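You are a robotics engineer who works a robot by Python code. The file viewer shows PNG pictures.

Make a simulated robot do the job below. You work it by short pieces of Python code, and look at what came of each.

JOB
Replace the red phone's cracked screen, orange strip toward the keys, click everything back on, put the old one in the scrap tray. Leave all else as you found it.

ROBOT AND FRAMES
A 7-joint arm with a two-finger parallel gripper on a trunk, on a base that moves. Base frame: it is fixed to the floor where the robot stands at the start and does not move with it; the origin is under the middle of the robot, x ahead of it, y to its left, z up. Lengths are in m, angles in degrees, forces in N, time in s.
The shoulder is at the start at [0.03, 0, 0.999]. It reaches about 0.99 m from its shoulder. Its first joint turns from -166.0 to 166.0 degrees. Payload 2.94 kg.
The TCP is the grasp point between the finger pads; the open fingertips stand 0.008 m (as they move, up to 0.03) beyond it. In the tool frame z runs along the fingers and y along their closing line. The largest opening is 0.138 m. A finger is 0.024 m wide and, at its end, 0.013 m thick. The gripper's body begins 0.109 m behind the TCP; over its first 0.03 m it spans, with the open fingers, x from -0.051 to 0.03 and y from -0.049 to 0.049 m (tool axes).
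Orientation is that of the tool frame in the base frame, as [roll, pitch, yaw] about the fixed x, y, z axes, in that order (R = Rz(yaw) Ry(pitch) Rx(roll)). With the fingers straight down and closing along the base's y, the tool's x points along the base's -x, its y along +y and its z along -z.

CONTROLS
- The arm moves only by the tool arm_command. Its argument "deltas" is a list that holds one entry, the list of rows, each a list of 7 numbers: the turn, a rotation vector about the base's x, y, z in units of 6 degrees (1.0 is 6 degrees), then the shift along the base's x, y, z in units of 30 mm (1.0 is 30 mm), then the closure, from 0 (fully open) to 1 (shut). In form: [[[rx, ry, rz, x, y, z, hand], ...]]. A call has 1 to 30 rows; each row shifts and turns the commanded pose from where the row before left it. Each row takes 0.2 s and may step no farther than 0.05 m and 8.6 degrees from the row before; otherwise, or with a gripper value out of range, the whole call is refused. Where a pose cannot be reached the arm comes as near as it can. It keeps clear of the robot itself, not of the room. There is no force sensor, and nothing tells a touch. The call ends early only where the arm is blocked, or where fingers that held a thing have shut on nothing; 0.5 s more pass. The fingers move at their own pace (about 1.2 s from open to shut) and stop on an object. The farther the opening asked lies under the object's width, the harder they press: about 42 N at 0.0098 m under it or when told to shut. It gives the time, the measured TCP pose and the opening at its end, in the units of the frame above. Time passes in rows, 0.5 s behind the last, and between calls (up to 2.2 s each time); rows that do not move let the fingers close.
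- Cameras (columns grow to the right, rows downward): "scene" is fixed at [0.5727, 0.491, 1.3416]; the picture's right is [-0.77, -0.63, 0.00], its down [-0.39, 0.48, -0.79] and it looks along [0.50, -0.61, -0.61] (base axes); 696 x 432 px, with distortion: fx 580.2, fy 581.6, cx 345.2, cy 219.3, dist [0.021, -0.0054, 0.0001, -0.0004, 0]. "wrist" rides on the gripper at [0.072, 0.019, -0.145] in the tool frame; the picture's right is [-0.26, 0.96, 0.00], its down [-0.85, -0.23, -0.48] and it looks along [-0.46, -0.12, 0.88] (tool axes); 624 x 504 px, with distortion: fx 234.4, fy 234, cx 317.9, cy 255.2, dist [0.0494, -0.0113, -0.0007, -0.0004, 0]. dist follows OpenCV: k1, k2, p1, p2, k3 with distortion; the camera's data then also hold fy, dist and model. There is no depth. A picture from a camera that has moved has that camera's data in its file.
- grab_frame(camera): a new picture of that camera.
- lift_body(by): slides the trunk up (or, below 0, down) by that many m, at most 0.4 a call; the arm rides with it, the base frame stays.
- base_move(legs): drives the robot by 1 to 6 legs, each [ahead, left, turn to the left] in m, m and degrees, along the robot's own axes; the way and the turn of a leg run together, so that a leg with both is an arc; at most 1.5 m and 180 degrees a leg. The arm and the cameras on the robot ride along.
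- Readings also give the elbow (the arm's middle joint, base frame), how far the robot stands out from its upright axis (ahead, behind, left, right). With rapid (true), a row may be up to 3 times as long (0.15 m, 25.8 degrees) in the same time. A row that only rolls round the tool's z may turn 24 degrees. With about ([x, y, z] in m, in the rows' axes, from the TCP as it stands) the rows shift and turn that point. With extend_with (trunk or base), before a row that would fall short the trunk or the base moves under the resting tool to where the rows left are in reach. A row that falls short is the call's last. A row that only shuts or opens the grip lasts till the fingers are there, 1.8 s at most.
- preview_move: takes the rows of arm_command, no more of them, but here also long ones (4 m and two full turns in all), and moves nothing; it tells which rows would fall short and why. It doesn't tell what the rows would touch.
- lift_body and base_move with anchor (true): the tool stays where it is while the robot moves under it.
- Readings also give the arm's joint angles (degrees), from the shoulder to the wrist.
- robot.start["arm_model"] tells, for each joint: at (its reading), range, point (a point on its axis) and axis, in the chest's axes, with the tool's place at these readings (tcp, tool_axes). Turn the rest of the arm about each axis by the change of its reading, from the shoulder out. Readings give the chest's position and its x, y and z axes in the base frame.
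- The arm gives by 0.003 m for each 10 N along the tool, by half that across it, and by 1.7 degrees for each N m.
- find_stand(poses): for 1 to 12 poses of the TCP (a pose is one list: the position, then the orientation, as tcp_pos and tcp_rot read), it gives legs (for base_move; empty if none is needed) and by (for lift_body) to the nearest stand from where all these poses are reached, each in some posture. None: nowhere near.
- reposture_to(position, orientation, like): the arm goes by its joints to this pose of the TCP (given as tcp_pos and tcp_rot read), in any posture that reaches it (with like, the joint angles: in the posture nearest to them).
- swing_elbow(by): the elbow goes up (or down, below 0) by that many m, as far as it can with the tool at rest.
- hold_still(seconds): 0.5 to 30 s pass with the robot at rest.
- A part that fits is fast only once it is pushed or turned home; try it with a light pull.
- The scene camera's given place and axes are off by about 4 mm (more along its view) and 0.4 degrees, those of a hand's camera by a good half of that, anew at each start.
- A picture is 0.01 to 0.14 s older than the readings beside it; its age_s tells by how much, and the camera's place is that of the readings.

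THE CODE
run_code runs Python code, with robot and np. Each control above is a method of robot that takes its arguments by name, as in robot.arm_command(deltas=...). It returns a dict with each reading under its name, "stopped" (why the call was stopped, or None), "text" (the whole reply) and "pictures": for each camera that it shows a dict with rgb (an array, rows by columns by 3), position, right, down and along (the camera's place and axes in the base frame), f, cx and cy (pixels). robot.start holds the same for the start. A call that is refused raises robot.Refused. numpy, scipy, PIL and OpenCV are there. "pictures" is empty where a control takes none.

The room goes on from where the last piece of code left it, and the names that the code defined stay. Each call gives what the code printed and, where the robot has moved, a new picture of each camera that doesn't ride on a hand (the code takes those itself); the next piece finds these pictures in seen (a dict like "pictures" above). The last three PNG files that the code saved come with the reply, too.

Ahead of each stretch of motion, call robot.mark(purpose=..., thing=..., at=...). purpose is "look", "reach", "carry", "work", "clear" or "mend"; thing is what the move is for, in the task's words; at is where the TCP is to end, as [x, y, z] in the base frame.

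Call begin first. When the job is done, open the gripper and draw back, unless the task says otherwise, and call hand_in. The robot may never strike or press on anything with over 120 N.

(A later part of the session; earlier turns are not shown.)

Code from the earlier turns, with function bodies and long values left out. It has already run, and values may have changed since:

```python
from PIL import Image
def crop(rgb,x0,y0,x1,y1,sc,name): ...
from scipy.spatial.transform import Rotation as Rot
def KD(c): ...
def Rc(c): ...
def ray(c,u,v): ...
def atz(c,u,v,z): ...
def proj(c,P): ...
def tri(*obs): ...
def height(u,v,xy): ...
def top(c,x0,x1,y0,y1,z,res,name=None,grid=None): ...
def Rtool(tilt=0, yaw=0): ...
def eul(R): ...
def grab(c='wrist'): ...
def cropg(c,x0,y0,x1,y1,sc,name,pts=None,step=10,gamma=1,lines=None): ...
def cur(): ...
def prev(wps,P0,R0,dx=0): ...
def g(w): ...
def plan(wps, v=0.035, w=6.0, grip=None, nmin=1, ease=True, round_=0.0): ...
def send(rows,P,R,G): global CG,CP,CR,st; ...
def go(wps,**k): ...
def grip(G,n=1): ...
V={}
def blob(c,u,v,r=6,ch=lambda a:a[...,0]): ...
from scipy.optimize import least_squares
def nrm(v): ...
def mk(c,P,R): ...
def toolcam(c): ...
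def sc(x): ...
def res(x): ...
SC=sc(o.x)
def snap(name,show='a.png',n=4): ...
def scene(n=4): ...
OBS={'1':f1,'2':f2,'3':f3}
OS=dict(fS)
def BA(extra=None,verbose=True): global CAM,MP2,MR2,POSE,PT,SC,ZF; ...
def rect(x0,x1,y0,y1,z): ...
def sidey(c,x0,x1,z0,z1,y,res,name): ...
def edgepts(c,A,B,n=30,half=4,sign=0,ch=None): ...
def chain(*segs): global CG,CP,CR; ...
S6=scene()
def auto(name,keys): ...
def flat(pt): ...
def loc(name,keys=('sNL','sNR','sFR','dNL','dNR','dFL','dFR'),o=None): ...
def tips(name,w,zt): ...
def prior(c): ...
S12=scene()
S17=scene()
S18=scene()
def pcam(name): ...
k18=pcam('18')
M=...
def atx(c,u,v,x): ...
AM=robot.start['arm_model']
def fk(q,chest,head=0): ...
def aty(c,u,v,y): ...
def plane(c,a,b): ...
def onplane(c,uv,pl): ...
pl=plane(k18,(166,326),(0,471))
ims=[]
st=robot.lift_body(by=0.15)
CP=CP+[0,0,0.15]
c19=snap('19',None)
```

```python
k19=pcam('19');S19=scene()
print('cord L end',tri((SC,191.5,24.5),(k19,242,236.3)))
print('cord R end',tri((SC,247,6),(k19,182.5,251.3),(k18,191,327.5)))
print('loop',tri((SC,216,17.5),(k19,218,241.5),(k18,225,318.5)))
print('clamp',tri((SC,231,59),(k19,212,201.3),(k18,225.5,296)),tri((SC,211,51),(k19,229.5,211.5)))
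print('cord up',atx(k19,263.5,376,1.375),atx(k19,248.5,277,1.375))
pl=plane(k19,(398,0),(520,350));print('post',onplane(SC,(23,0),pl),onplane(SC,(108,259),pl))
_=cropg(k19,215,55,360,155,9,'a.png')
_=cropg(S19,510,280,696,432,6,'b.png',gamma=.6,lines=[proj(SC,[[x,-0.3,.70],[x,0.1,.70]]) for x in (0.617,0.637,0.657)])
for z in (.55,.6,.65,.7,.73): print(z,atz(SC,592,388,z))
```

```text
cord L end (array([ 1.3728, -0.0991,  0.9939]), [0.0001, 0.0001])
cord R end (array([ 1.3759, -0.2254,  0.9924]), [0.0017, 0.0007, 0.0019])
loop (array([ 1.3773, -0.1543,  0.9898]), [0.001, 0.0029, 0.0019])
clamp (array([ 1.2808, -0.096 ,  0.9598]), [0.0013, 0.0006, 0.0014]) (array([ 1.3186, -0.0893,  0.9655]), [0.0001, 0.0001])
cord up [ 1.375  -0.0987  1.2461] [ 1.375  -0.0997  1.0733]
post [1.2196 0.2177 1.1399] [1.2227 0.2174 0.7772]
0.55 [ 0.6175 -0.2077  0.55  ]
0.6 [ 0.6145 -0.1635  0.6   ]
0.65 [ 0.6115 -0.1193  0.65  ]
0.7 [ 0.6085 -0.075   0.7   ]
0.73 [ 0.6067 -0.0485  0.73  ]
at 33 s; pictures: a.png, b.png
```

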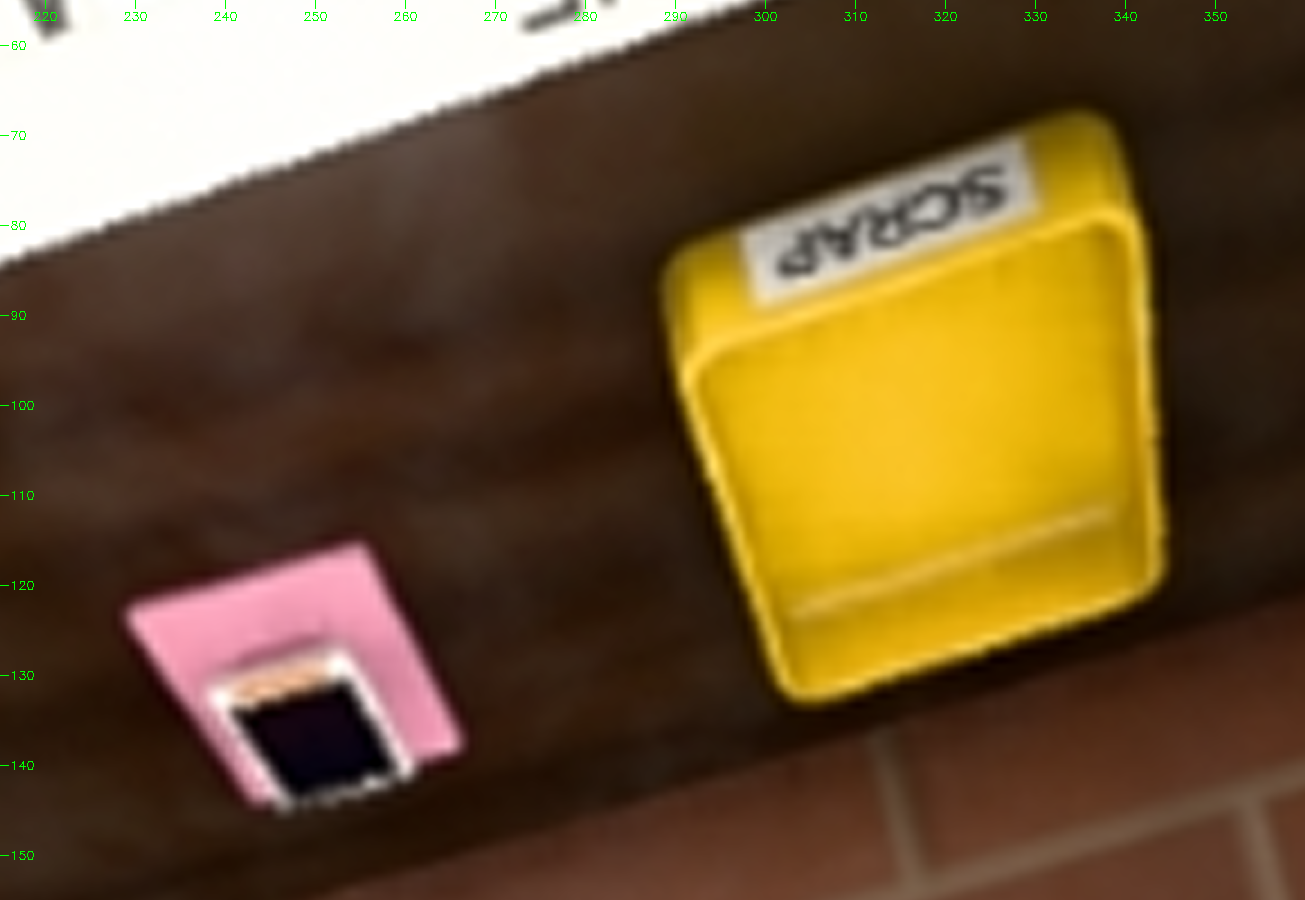

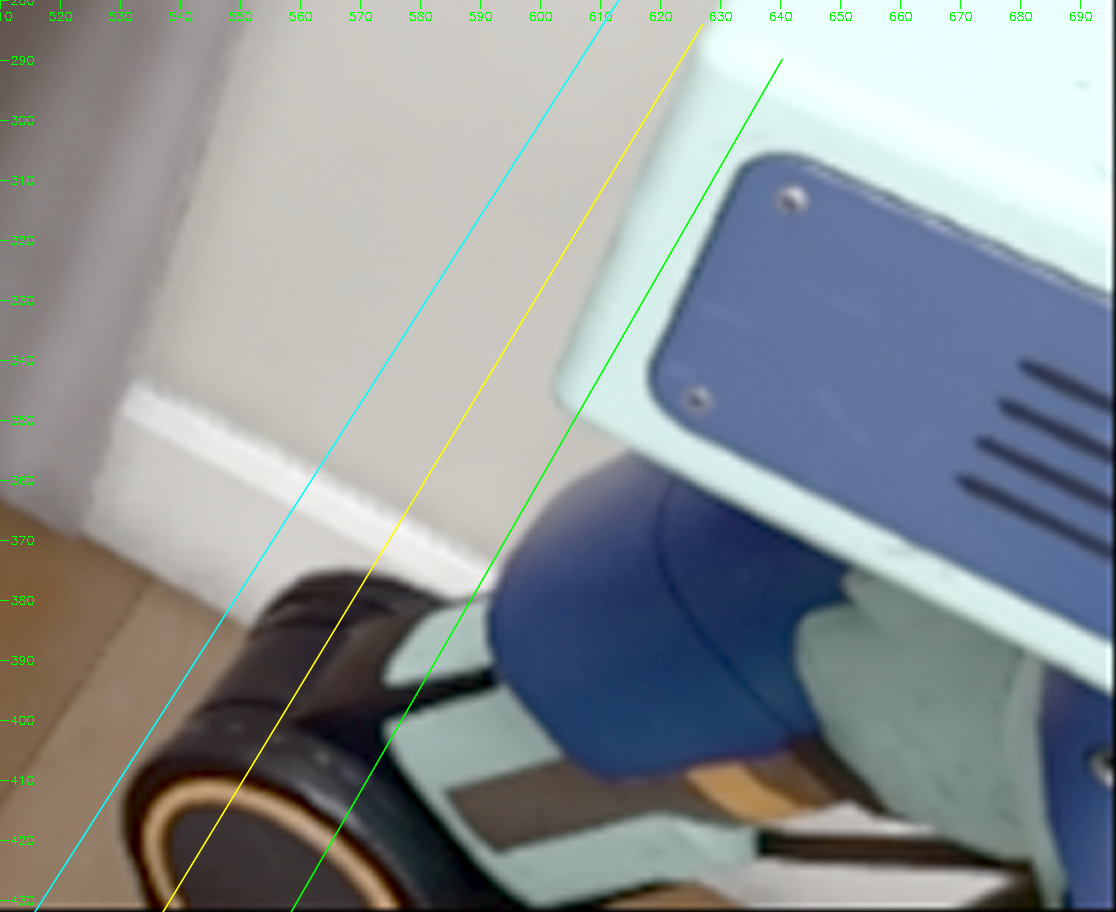

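```python
robot.mark(purpose='carry',thing="cracked screen",at=[1.28,0.125,1.11])
st=robot.base_move(legs=[[0.16,0.055,0]]);print(st['text'])
CP=np.array(st['tcp_pos'])
c20=snap('20',None);crop(c20['rgb'],0,0,624,504,2,'a.png')
```

```text
time: 36.0
tcp_pos: [1.2635, 0.1198, 1.108]
tcp_rot: [179.8, 51.7, -179.9]
opening: 0.036
joint angles: [-74.1, 25.5, -61.0, 118.4, -75.3, -2.3, 102.0]
elbow: [0.7542, 0.1169, 1.4686]
trunk travel left (down, up): [-0.369, 0.085]
robot x, y, heading: [0.6462, -0.0388, 0.0]
stands out: [0.645, 0.283, 0.283, 0.283]
chest position: [0.6498, -0.04, 1.1484]
chest axes: [[1.0, 0.0022, 0.0], [-0.0022, 1.0, -0.0001], [0.0, 0.0001, 1.0]]
stopped in leg 1: the robot was blocked; the commanded pose is now the measured one
cam-cmd [ 0.0003 -0.0011  0.0024] [0.1531 0.3237 0.189 ]
at 36 s; pictures: scene, a.png
```

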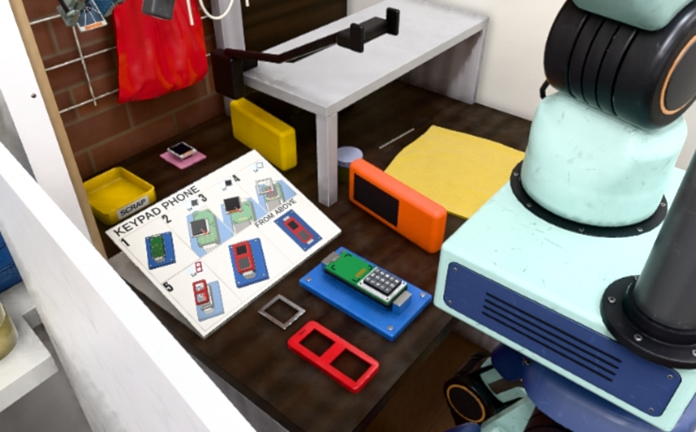

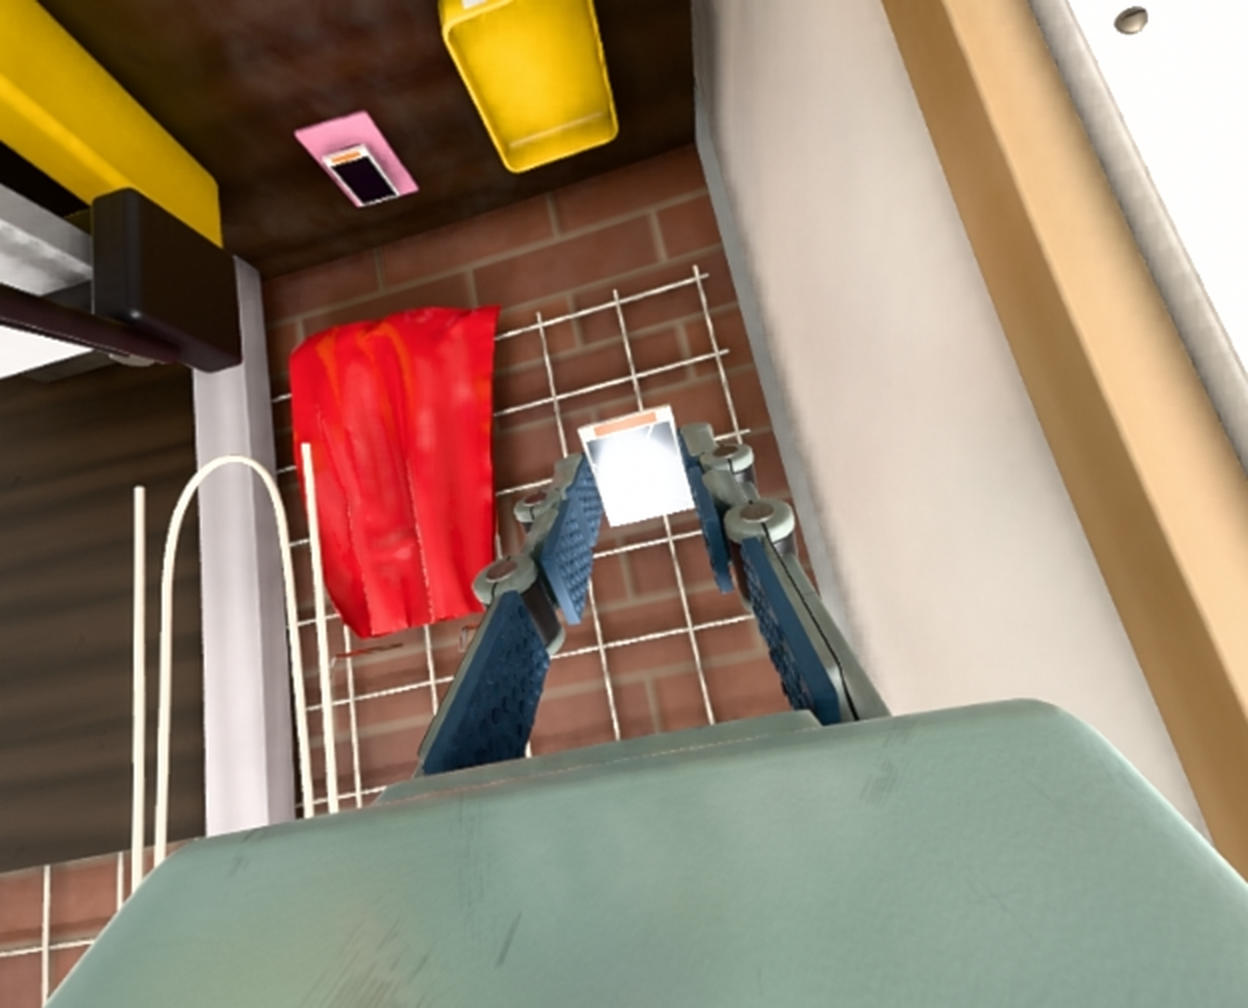

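```python
CR=Rot.from_euler('xyz',st['tcp_rot'],degrees=True).as_matrix();V['20']['cmdR']=CR.copy()
k20=pcam('20')
_=cropg(k20,135,0,320,115,7,'a.png')
_=cropg(k20,20,80,200,260,6,'b.png',gamma=.6)
S20=scene();_=cropg(S20,390,270,600,432,6,'c.png',gamma=.6)
print(k20['position'],c20['position'])
```

```text
[1.1068 0.1378 1.1418] [1.1052 0.1381 1.1429]
at 36 s; pictures: a.png, b.png, c.png
```

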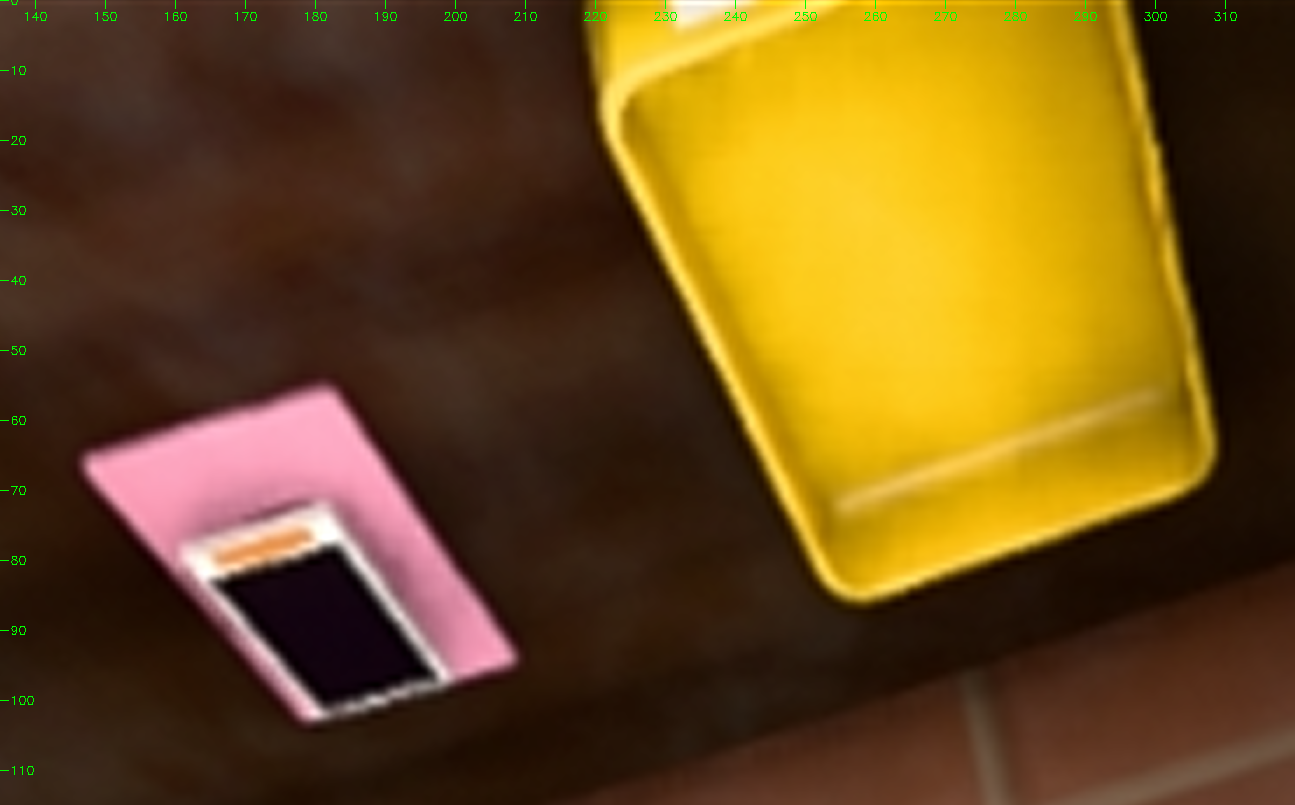

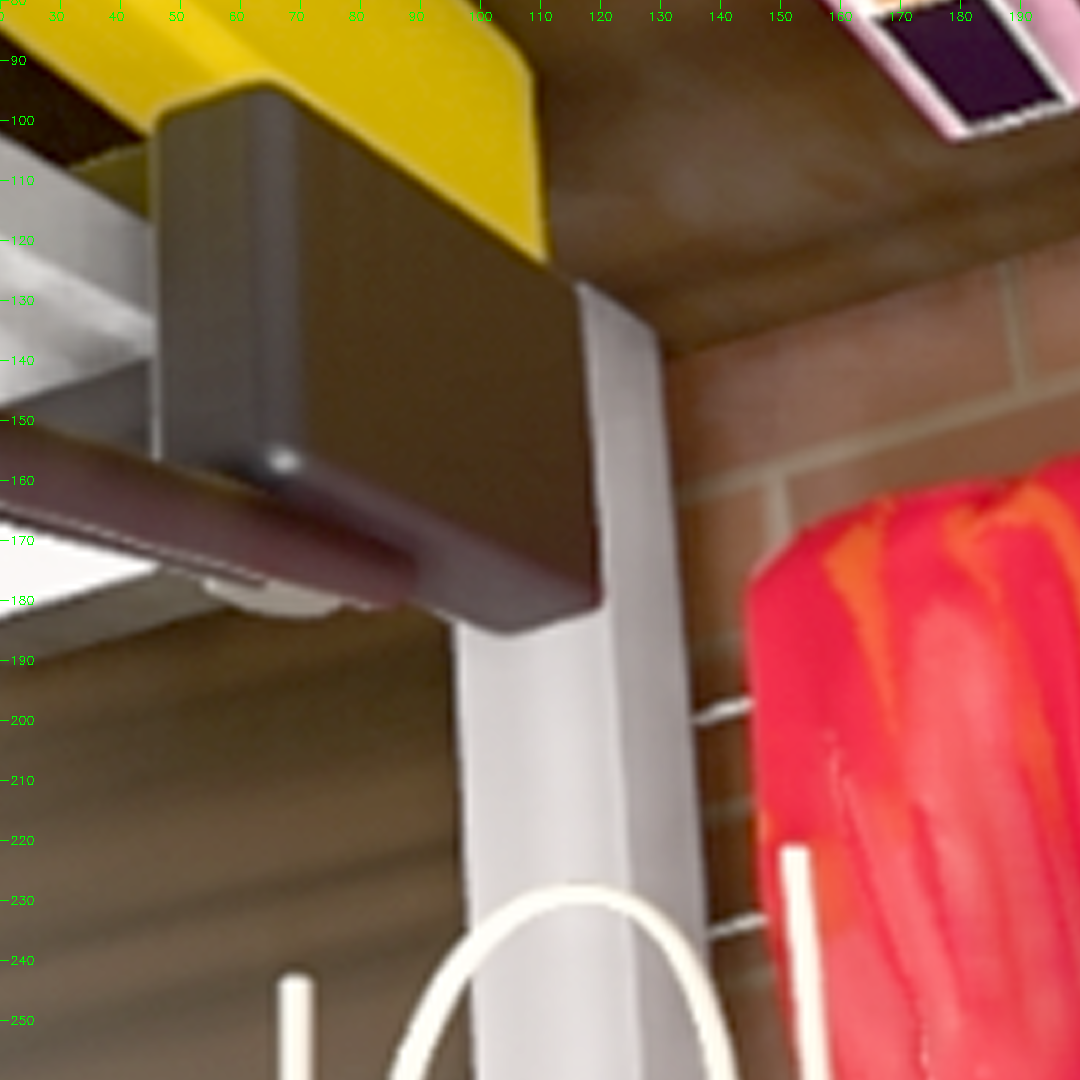

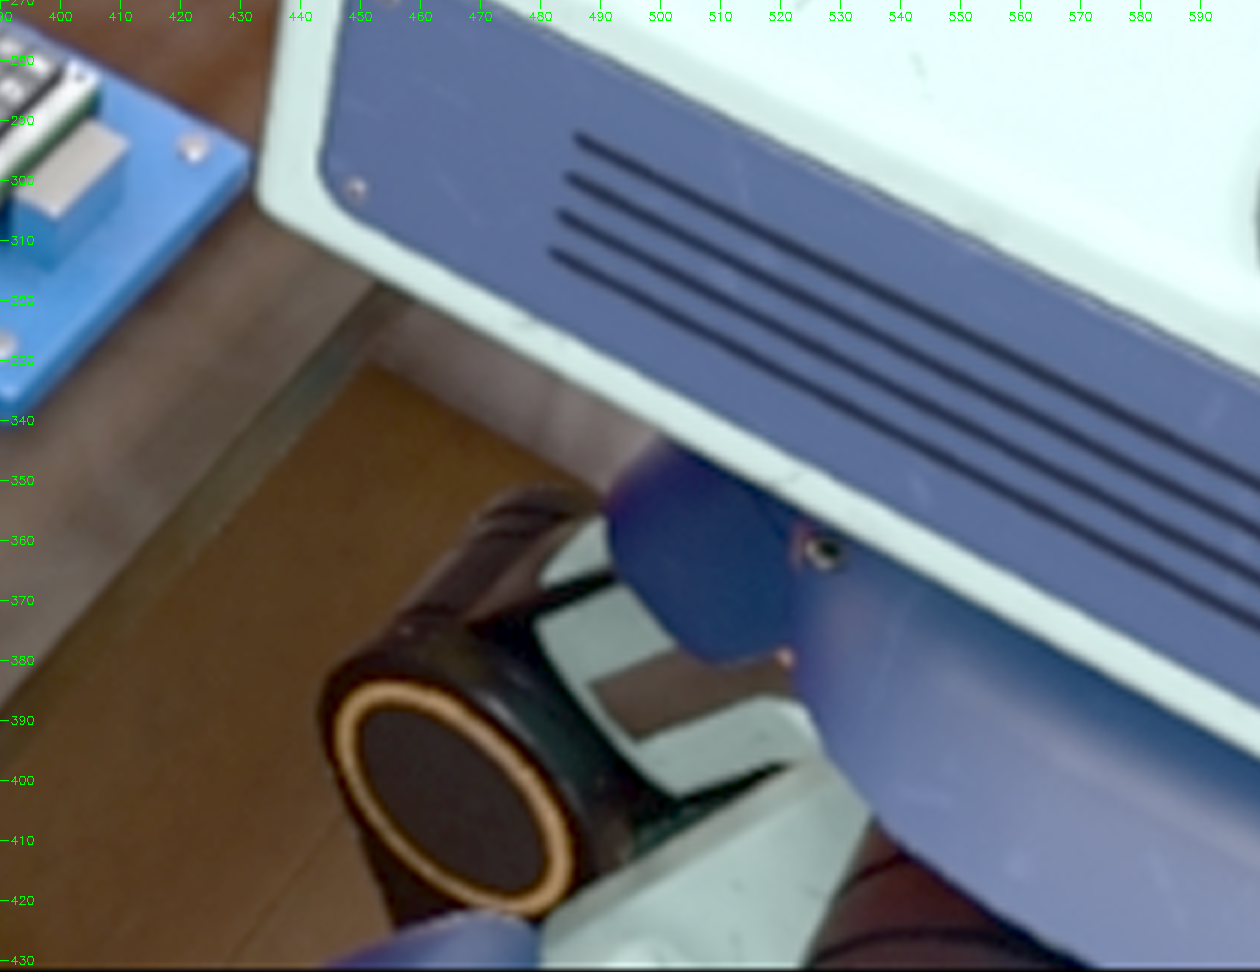

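```python
OS.update({'nNL':(181.3,157),'nNR':(196.5,150),'nFL':(166.2,148.4),'nFR':(182,141.3),'pNL':(181.3,168.5),'pNR':(206.5,156.2),'pFL':(158.7,155.3),'cordL':(191.5,24.5),'cordR':(247,6),'grid1':(81.5,57.5),'grid2':(68,12),'pscrew':(33.3,95.2)})
OBS['18']={'nNL':(265.5,190.2),'nNR':(248.8,193.6),'nFL':(273,199.4),'nFR':(257.3,203.6),'pNL':(268,179.4),'pNR':(240,186.7),'pFL':(278.6,195),'cordR':(191,327.5),'grid1':(332,277),'grid2':(339,309.3),'pscrew':(560,318.5)}
OBS['19']={'nNL':(253,127.3),'nNR':(238,131.6),'nFL':(261.2,141.2),'nFR':(246.4,145.4),'pNL':(255.2,115.3),'pNR':(228.4,122.8),'pFL':(266.8,138.2),'cordL':(242,236.3),'cordR':(182.5,251.3),'pscrew':(496,163.8)}
OBS['20']={'nNL':(181.2,72.2),'nNR':(160.5,78.4),'nFL':(199.6,97.2),'nFR':(180.3,103),'pNL':(182,54.8),'pNR':(146,65.6),'pFL':(209,94.4),'cordL':(152.4,221.3),'cordR':(69.3,242.7),'pscrew':(565.5,9.8)}
BA(flat,False)
for k in PT:
    if k[0] in 'npg' or k[:4]=='cord': print(k,PT[k])
for v in ('18','19','20'): print(v,POSE[v][0]-V[v]['cmdP'])
print('clamp far',tri((SC,211,51),(CAM['19'],229.5,211.5),(CAM['20'],120.5,180.5)))
a=top(CAM['20'],1.3,1.5,-0.12,0.18,0.76,0.0003,None,0.02);b=top(CAM['19'],1.3,1.5,-0.12,0.18,0.76,0.0003,None,0.02);Image.fromarray(np.vstack([a,b])).save('a.png')
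```

```text
rms 0.5764776318202925 mount [-0.001  -0.0004  0.0011] [ 0.1078  0.2843 -0.1317] {0.1378: np.float64(0.0077), 0.0815: np.float64(0.0257), 0.0656: np.float64(0.0274), 0.0619: np.float64(0.028)}
nNL [ 1.3977 -0.0469  0.7522]
nNR [ 1.3984 -0.0831  0.7498]
nFL [ 1.4424 -0.0478  0.7537]
nFR [ 1.4417 -0.0847  0.7536]
pNL [ 1.387  -0.0346  0.7369]
pNR [ 1.3853 -0.0944  0.7364]
pFL [ 1.4543 -0.0361  0.7405]
cordR [ 1.3763 -0.2269  0.9922]
grid1 [1.4962 0.0398 0.9482]
grid2 [1.4998 0.0389 1.0217]
pscrew [1.2047 0.2463 1.0484]
cordL [ 1.3748 -0.1008  0.9934]
18 [-0.0002 -0.0018  0.0001]
19 [-0.0005 -0.0004 -0.0011]
20 [0.0006 0.0011 0.0003]
clamp far (array([ 1.3281, -0.0949,  0.9606]), [0.0018, 0.0007, 0.0012])
at 36 s; pictures: a.png
```

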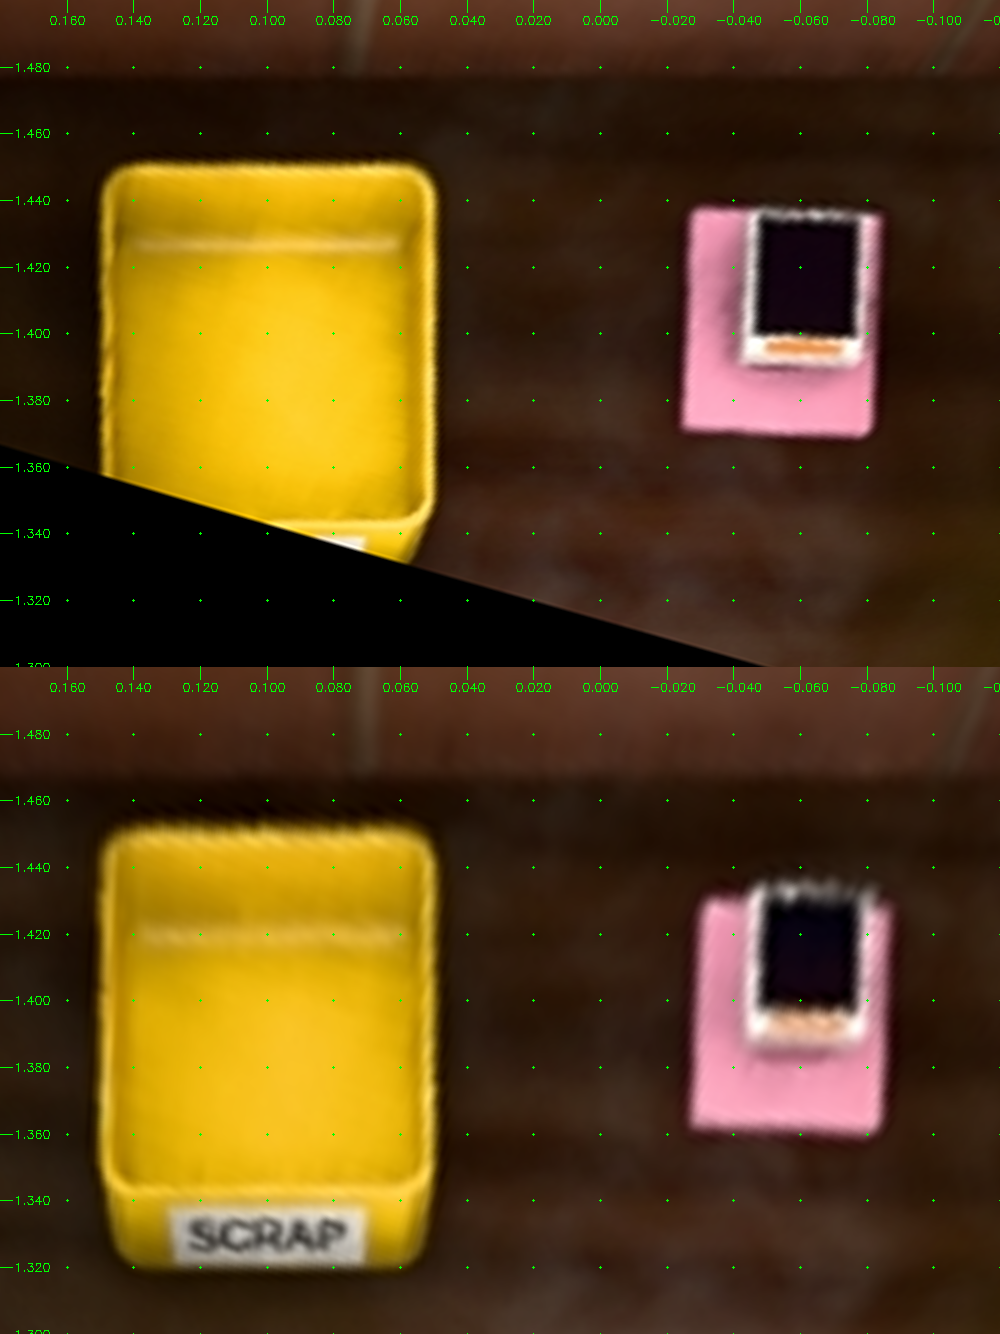

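```python
def ik(P,R,chest,q0,q3):
    def res(q):
        J,A,p,r=fk(q,chest);return np.r_[(p-P)*100,Rot.from_matrix(r@R.T).as_rotvec()*30,(q[2]-q3)*.1]
    o=least_squares(res,q0);return o.x,o.cost
ch=st['chest position'];q0=np.array(st['joint angles'])
PT1=np.array([1.381,0.0995,0.83])
for q3 in (0,-20,-40):
    q1,cst=ik(PT1,Rtool(13),ch,[-10,70,0,50,0,50,10],q3);print(np.round(q1,1),cst)
    for s_ in np.linspace(0,1,7):
        J,A,p,R=fk(q0+(q1-q0)*s_,ch)
        body=np.array([p+R@[a,b,z] for a in (-.051,.09) for b in (-.049,.049) for z in (-.109,-.17)])
        print('  ',p,np.round(eul(R),0),'elbow',J[3],'wrist',J[5],'ymax',body[:,1].max().round(3))
rows,P,R,G=plan([(PT1,Rtool(13))],v=0.035,w=7)
print(robot.preview_move(deltas=[rows]))
```

```text
[-12.3  66.7   0.   56.7  -4.   43.9  14.8] 3.282331911680113e-26
   [1.2639 0.1178 1.1067] [-180.   52. -180.] elbow [0.7551 0.1152 1.4662] wrist [1.0506 0.1174 1.2754] ymax 0.167
   [1.3185 0.1166 1.1036] [-165.   53. -170.] elbow [0.7967 0.1375 1.4409] wrist [1.0983 0.1476 1.2603] ymax 0.19
   [1.3583 0.1111 1.0705] [-157.   50. -166.] elbow [0.8451 0.1459 1.4108] wrist [1.1467 0.1685 1.2315] ymax 0.202
   [1.3825 0.1016 1.0133] [-155.   43. -167.] elbow [0.8957 0.1389 1.3768] wrist [1.194  0.1766 1.1945] ymax 0.203
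   [1.3906 0.093  0.9436] [-159.   33. -172.] elbow [0.9438 0.1166 1.3396] wrist [1.2391 0.1694 1.1561] ymax 0.194
   [1.3867 0.0916 0.8768] [-167.   23. -177.] elbow [0.9851 0.0805 1.3002] wrist [1.2812 0.1447 1.1218] ymax 0.176
   [1.381  0.0995 0.83  ] [180.  13. 180.] elbow [1.016  0.0333 1.2594] wrist [1.3198 0.0995 1.095 ] ymax 0.149
[-21.6  68.2 -20.   56.7  21.3  45.3   2.3] 4.427780458118599e-17
   [1.2639 0.1178 1.1067] [-180.   52. -180.] elbow [0.7551 0.1152 1.4662] wrist [1.0506 0.1174 1.2754] ymax 0.167
   [1.3216 0.1007 1.1164] [-166.   55. -173.] elbow [0.793  0.1401 1.4408] wrist [1.0993 0.1403 1.2681] ymax 0.177
   [1.3613 0.0831 1.0939] [-157.   52. -171.] elbow [0.8373 0.1531 1.4104] wrist [1.1489 0.1562 1.2474] ymax 0.181
   [1.3846 0.0686 1.0416] [-155.   45. -173.] elbow [0.8845 0.1529 1.3756] wrist [1.1977 0.1617 1.2159] ymax 0.177
   [1.3924 0.063  0.9689] [-158.   35. -177.] elbow [0.9308 0.1393 1.3371] wrist [1.2436 0.1548 1.1772] ymax 0.169
   [1.3883 0.0727 0.8918] [-167.   23. -180.] elbow [0.9724 0.1131 1.2957] wrist [1.2848 0.1343 1.1357] ymax 0.159
   [1.381  0.0995 0.83  ] [ 180.   13. -180.] elbow [1.0061 0.0763 1.2522] wrist [1.3198 0.0995 1.095 ] ymax 0.149
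[-29.9  72.8 -40.   56.7  45.5  50.4  -8.2] 4.694258825424567e-28
   [1.2639 0.1178 1.1067] [-180.   52. -180.] elbow [0.7551 0.1152 1.4662] wrist [1.0506 0.1174 1.2754] ymax 0.167
   [1.3236 0.0803 1.1268] [-166.   56. -177.] elbow [0.7906 0.1446 1.4389] wrist [1.1008 0.1331 1.2736] ymax 0.163
   [1.3598 0.0487 1.1127] [-156.   54. -176.] elbow [0.8323 0.1631 1.4058] wrist [1.1513 0.1439 1.2591] ymax 0.156
   [1.3796 0.0301 1.064 ] [-154.   46. -179.] elbow [0.8769 0.1694 1.3675] wrist [1.2007 0.1474 1.232 ] ymax 0.148
   [1.3873 0.0307 0.989 ] [-157.   35.  177.] elbow [0.9213 0.1632 1.3249] wrist [1.2469 0.1415 1.1939] ymax 0.148
   [1.3863 0.0542 0.9041] [-166.   23.  177.] elbow [0.9618 0.145  1.2788] wrist [1.2874 0.1255 1.1472] ymax 0.151
   [1.381  0.0995 0.83  ] [-180.   13. -180.] elbow [0.9955 0.1162 1.2301] wrist [1.3198 0.0995 1.095 ] ymax 0.149
{'stopped': None, 'text': 'every row is in reach', 'every row is in reach': '', 'pictures': {}}
at 36 s; pictures: scene
```

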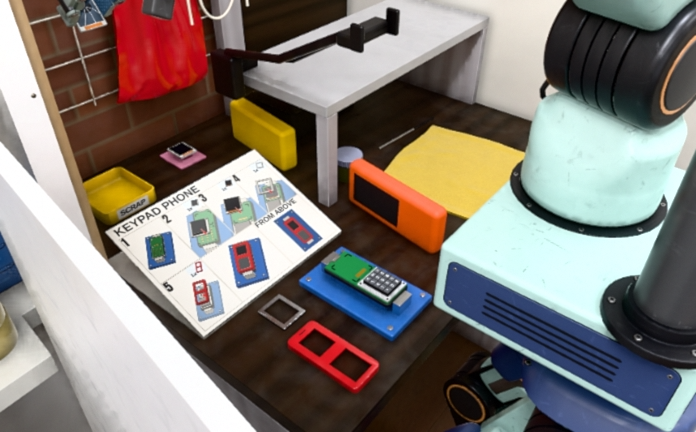

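```python
q1,_=ik(PT1,Rtool(13),ch,[-10,70,0,50,0,50,10],-20)
J,A,p,R=fk(q0+(q1-q0)*0.1,ch);print(p,eul(R))
robot.mark(purpose='carry',thing="cracked screen",at=[1.386,0.0995,0.772])
r=go([([1.30,0.11,1.10],Rot.from_euler('y',3,degrees=True).as_matrix()@R),([1.345,0.102,0.97],Rtool(30))],v=0.035,w=7,round_=0.02)
print(r['elbow'])
c21=snap('21','a.png')
```

```text
[1.3008 0.1077 1.1162] [-171.50126507186948, 54.4430176366299, -175.81700751627218]
t 37.7 cmd [1.345 0.102 0.97 ] meas [1.3437, 0.1035, 0.9696] [179.8, 29.9, -180.0] open 0.036 stopped None q [-7.4, 40.1, 10.7, 90.1, -34.5, 24.5, 42.3]
[0.93, -0.0005, 1.399]
cam-cmd [-0.0008  0.0013  0.0003] [0.187  0.0725 0.1576]
at 38 s; pictures: scene, a.png
```

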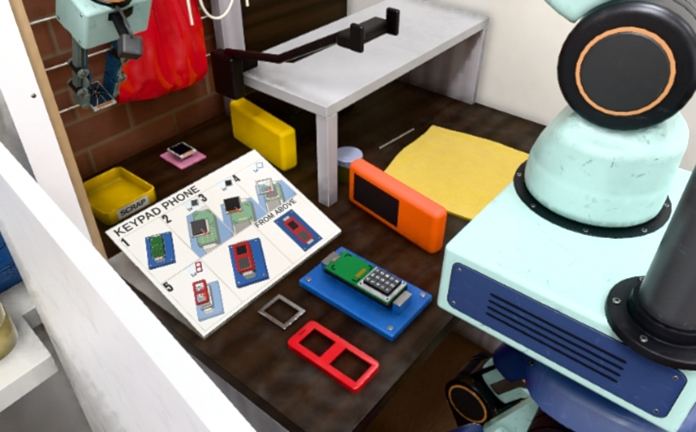

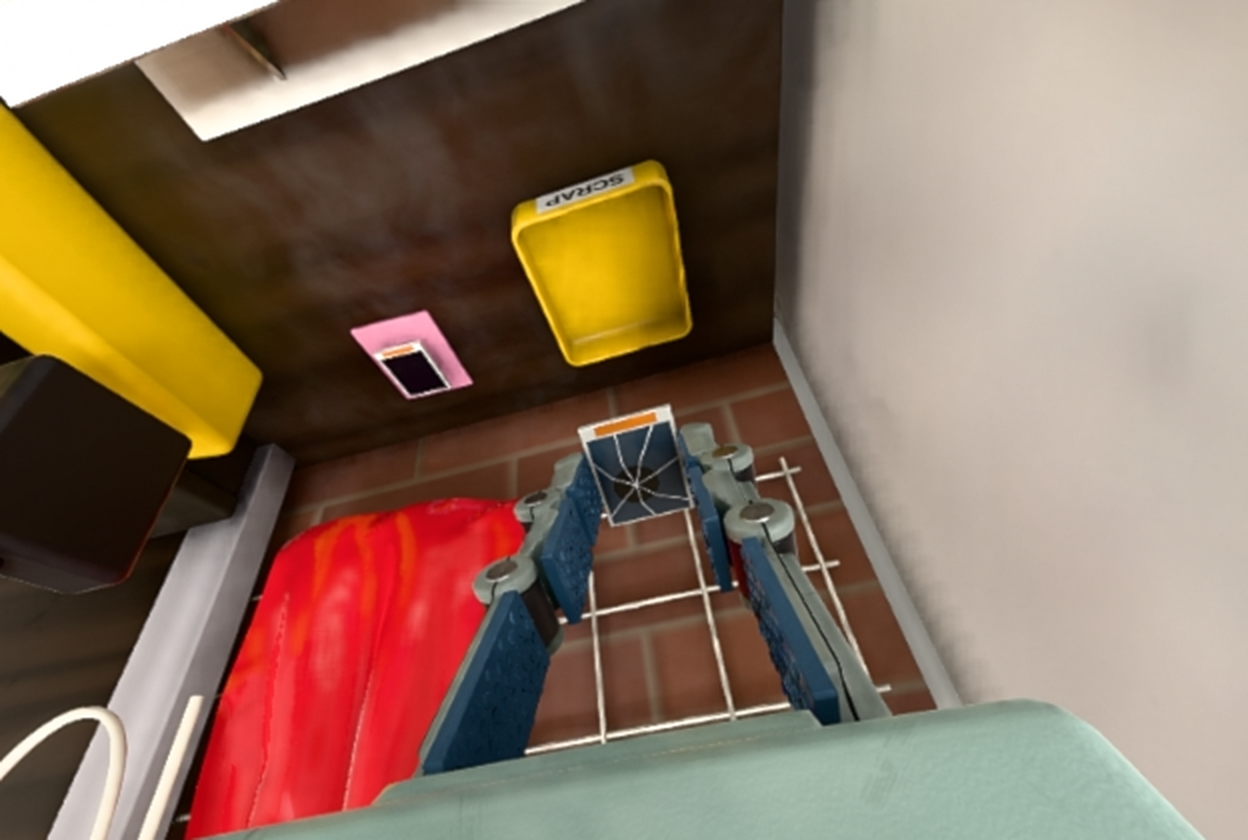

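```python
robot.mark(purpose='carry',thing="cracked screen",at=[1.387,0.0985,0.773])
r=chain(([([1.385,0.0985,0.84],Rtool(13)),([1.387,0.0985,0.783],Rtool(11))],dict(v=0.032,w=7,round_=0.04)),([([1.387,0.0985,0.773],Rtool(11))],dict(v=0.006,ease=False)))
print(r['elbow'],r['chest position'],r['robot x, y, heading'])
c22=snap('22','a.png')
_=cropg(c22,50,220,200,350,8,'b.png')
_=cropg(V['21'],165,145,245,210,12,'c.png')
```

```text
t 40.2 cmd [1.387  0.0985 0.773 ] meas [1.3865, 0.0986, 0.7721] [-179.9, 11.2, 179.9] open 0.036 stopped None q [-4.6, 77.2, 18.1, 47.1, -26.3, 47.8, 23.7]
[1.0364, -0.0004, 1.1973] [0.65, -0.0398, 1.1484] [0.6465, -0.0385, 0.0]
cam-cmd [-0.0003 -0.0001 -0.0004] [-0.1226 -0.0437 -0.0756]
at 40 s; pictures: scene, a.png, b.png, c.png
```

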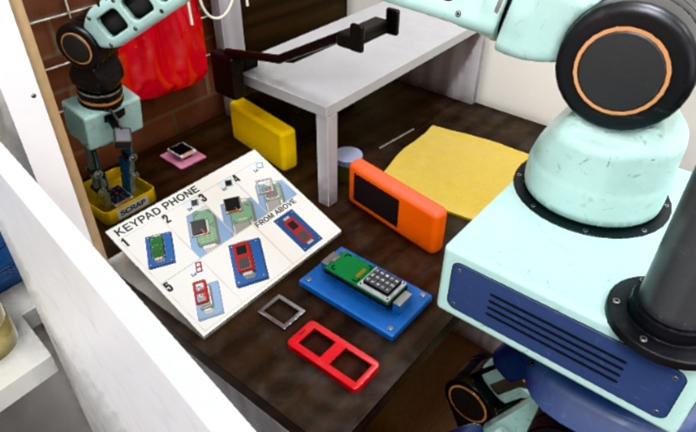

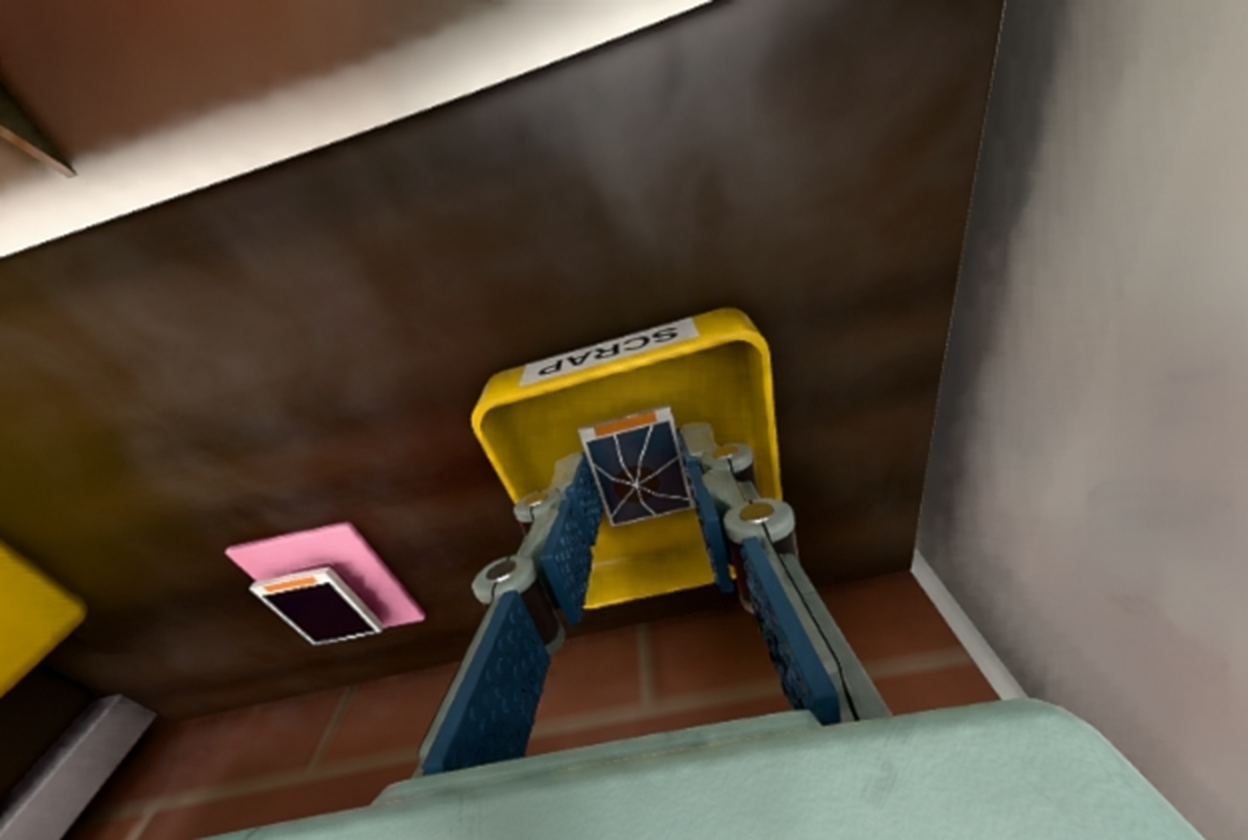

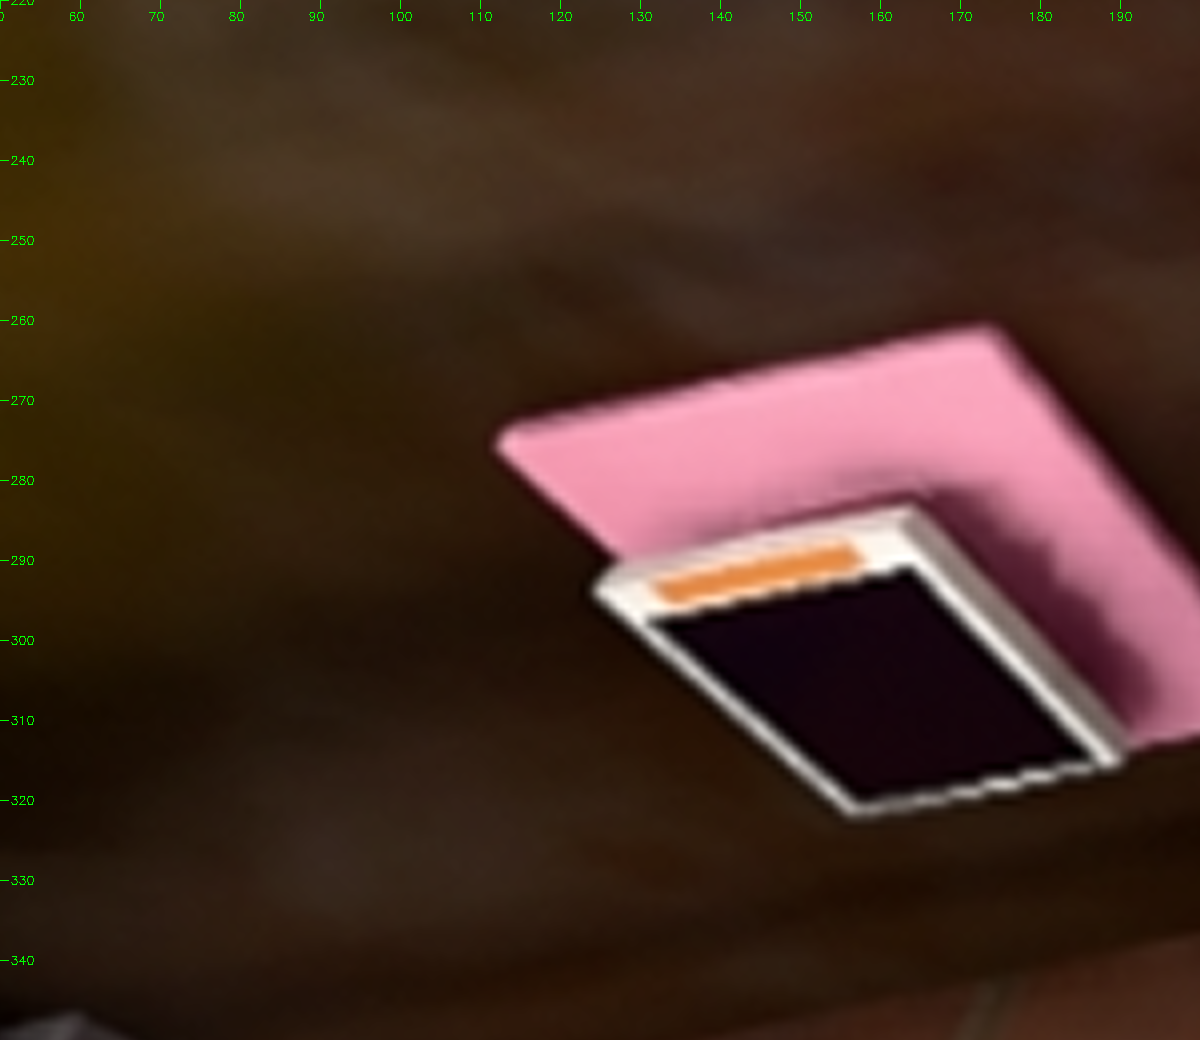

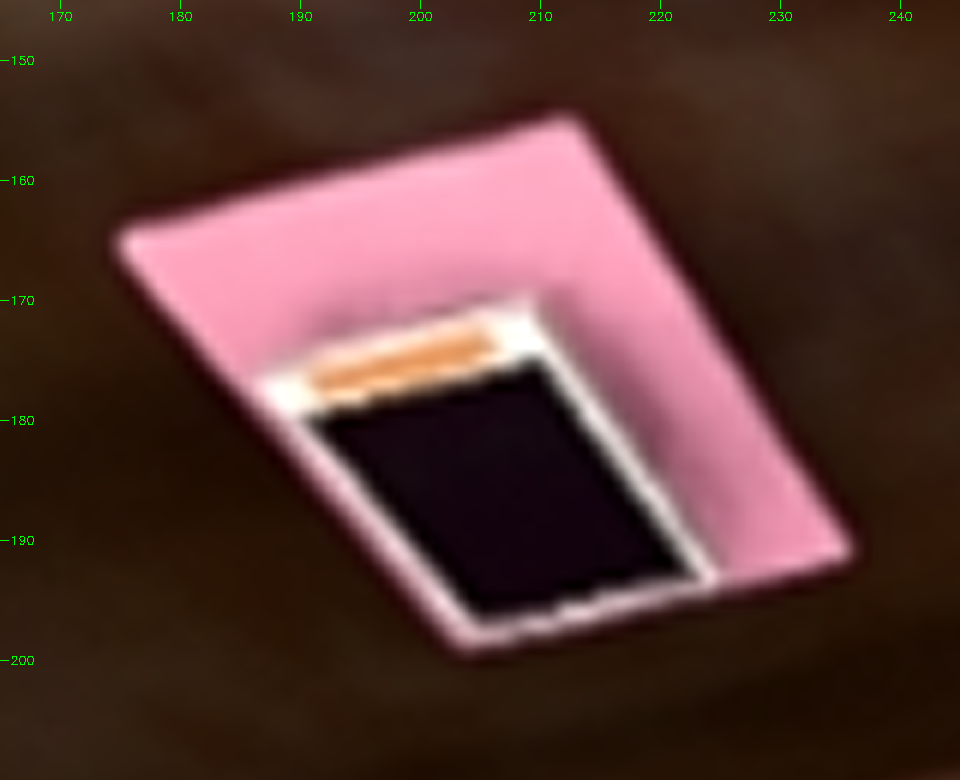

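```python
robot.mark(purpose='clear',thing="cracked screen",at=[1.387,0.0985,0.773])
r=grip(g(0.047))
c23=snap('23',None);_=cropg(c23,225,145,405,315,6,'a.png')
OBS['21']={'nNL':(208.8,170.8),'nNR':(186,177.6),'nFL':(224.8,193.7),'nFR':(204.3,198.5),'pNL':(212.5,154.3),'pNR':(174,165),'pFL':(236.3,191.3),'gNL':(209.8,174.6),'gNR':(190.3,180.2),'gFL':(223.3,193),'gFR':(204.8,197.3),'cordL':(98.5,348)}
OBS['22']={'nNL':(161.5,285),'nNR':(123.6,294.2),'nFL':(189.6,315.8),'nFR':(156,322.3),'pNL':(173.7,260.7),'pNR':(111.5,275.5),'gNL':(164,290.5),'gNR':(130,298),'gFL':(187,315),'gFR':(157,320.8)}
OBS['20'].update({'gNL':(182.3,77.3),'gNR':(164.5,83),'gFL':(197.6,96.4),'gFR':(180.8,101.5)})
def flat(pt):
    r=[]
    for grp in (['sNL','sNR','sFL','sFR'],['kNL','kNR','kFL','kFR','wNL','wNR','wFL','wFR','ear'],['cNL','cNR'],['dNL','dNR','dFL'],['nNL','nNR','nFL','nFR'],['gNL','gNR','gFL','gFR'],['pNL','pNR','pFL']):
        z=np.array([pt[k][2] for k in grp]);r+=list((z-z.mean())/.0002)
    return np.array(r)
BA(flat,False)
for k in PT:
    if k[0] in 'npg' or k[:4]=='cord': print(k,PT[k])
for v in ('20','21','22'): print(v,POSE[v][0]-V[v]['cmdP'])
z=PT['nNL'][2]
Image.fromarray(np.hstack([top(CAM[v],1.38,1.46,-0.1,-0.03,z,0.00013,None,0.01) for v in ('21','22')])).save('b.png')
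S23=scene();J,A,p,R=fk(st['joint angles'],st['chest position'])
_=cropg(S23,300,0,560,100,5,'c.png',gamma=.6,pts=proj(SC,[J[3]+A[3]*a+[0,0,-b] for a in (-.04,0,.04) for b in (.04,.05,.06,.07)]))
```

```text
t 40.7 cmd [1.387  0.0985 0.773 ] meas [1.3866, 0.0986, 0.7721] [-179.9, 11.2, 179.9] open 0.0473 stopped None q [-4.6, 77.2, 18.1, 47.1, -26.3, 47.8, 23.7]
cam-cmd [-0.0003 -0.0001 -0.0004] [-0.1332 -0.0501 -0.0756]
rms 0.7010245520681357 mount [-0.0013 -0.0005  0.0012] [ 0.1054  0.3978 -0.1761] {0.1378: np.float64(0.0078), 0.0815: np.float64(0.0259), 0.0656: np.float64(0.0277), 0.0619: np.float64(0.0283)}
nNL [ 1.4035 -0.0486  0.747 ]
nNR [ 1.4032 -0.0851  0.7471]
nFL [ 1.4492 -0.0507  0.7472]
nFR [ 1.4482 -0.0872  0.7472]
pNL [ 1.3916 -0.0359  0.7318]
pNR [ 1.3904 -0.0967  0.7317]
pFL [ 1.4631 -0.0391  0.7319]
cordR [ 1.3818 -0.2305  0.9902]
grid1 [1.5012 0.0395 0.9454]
grid2 [1.5047 0.0387 1.0195]
pscrew [1.207  0.2474 1.0475]
cordL [ 1.3816 -0.104   0.9904]
gNL [ 1.4103 -0.0513  0.7469]
gNR [ 1.4098 -0.084   0.7471]
gFL [ 1.4472 -0.0527  0.747 ]
gFR [ 1.4461 -0.0847  0.747 ]
20 [0.0026 0.0018 0.    ]
21 [-0.0013  0.0006  0.0006]
22 [-0.0003 -0.0001  0.0003]
at 41 s; pictures: scene, a.png, b.png, c.png
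```

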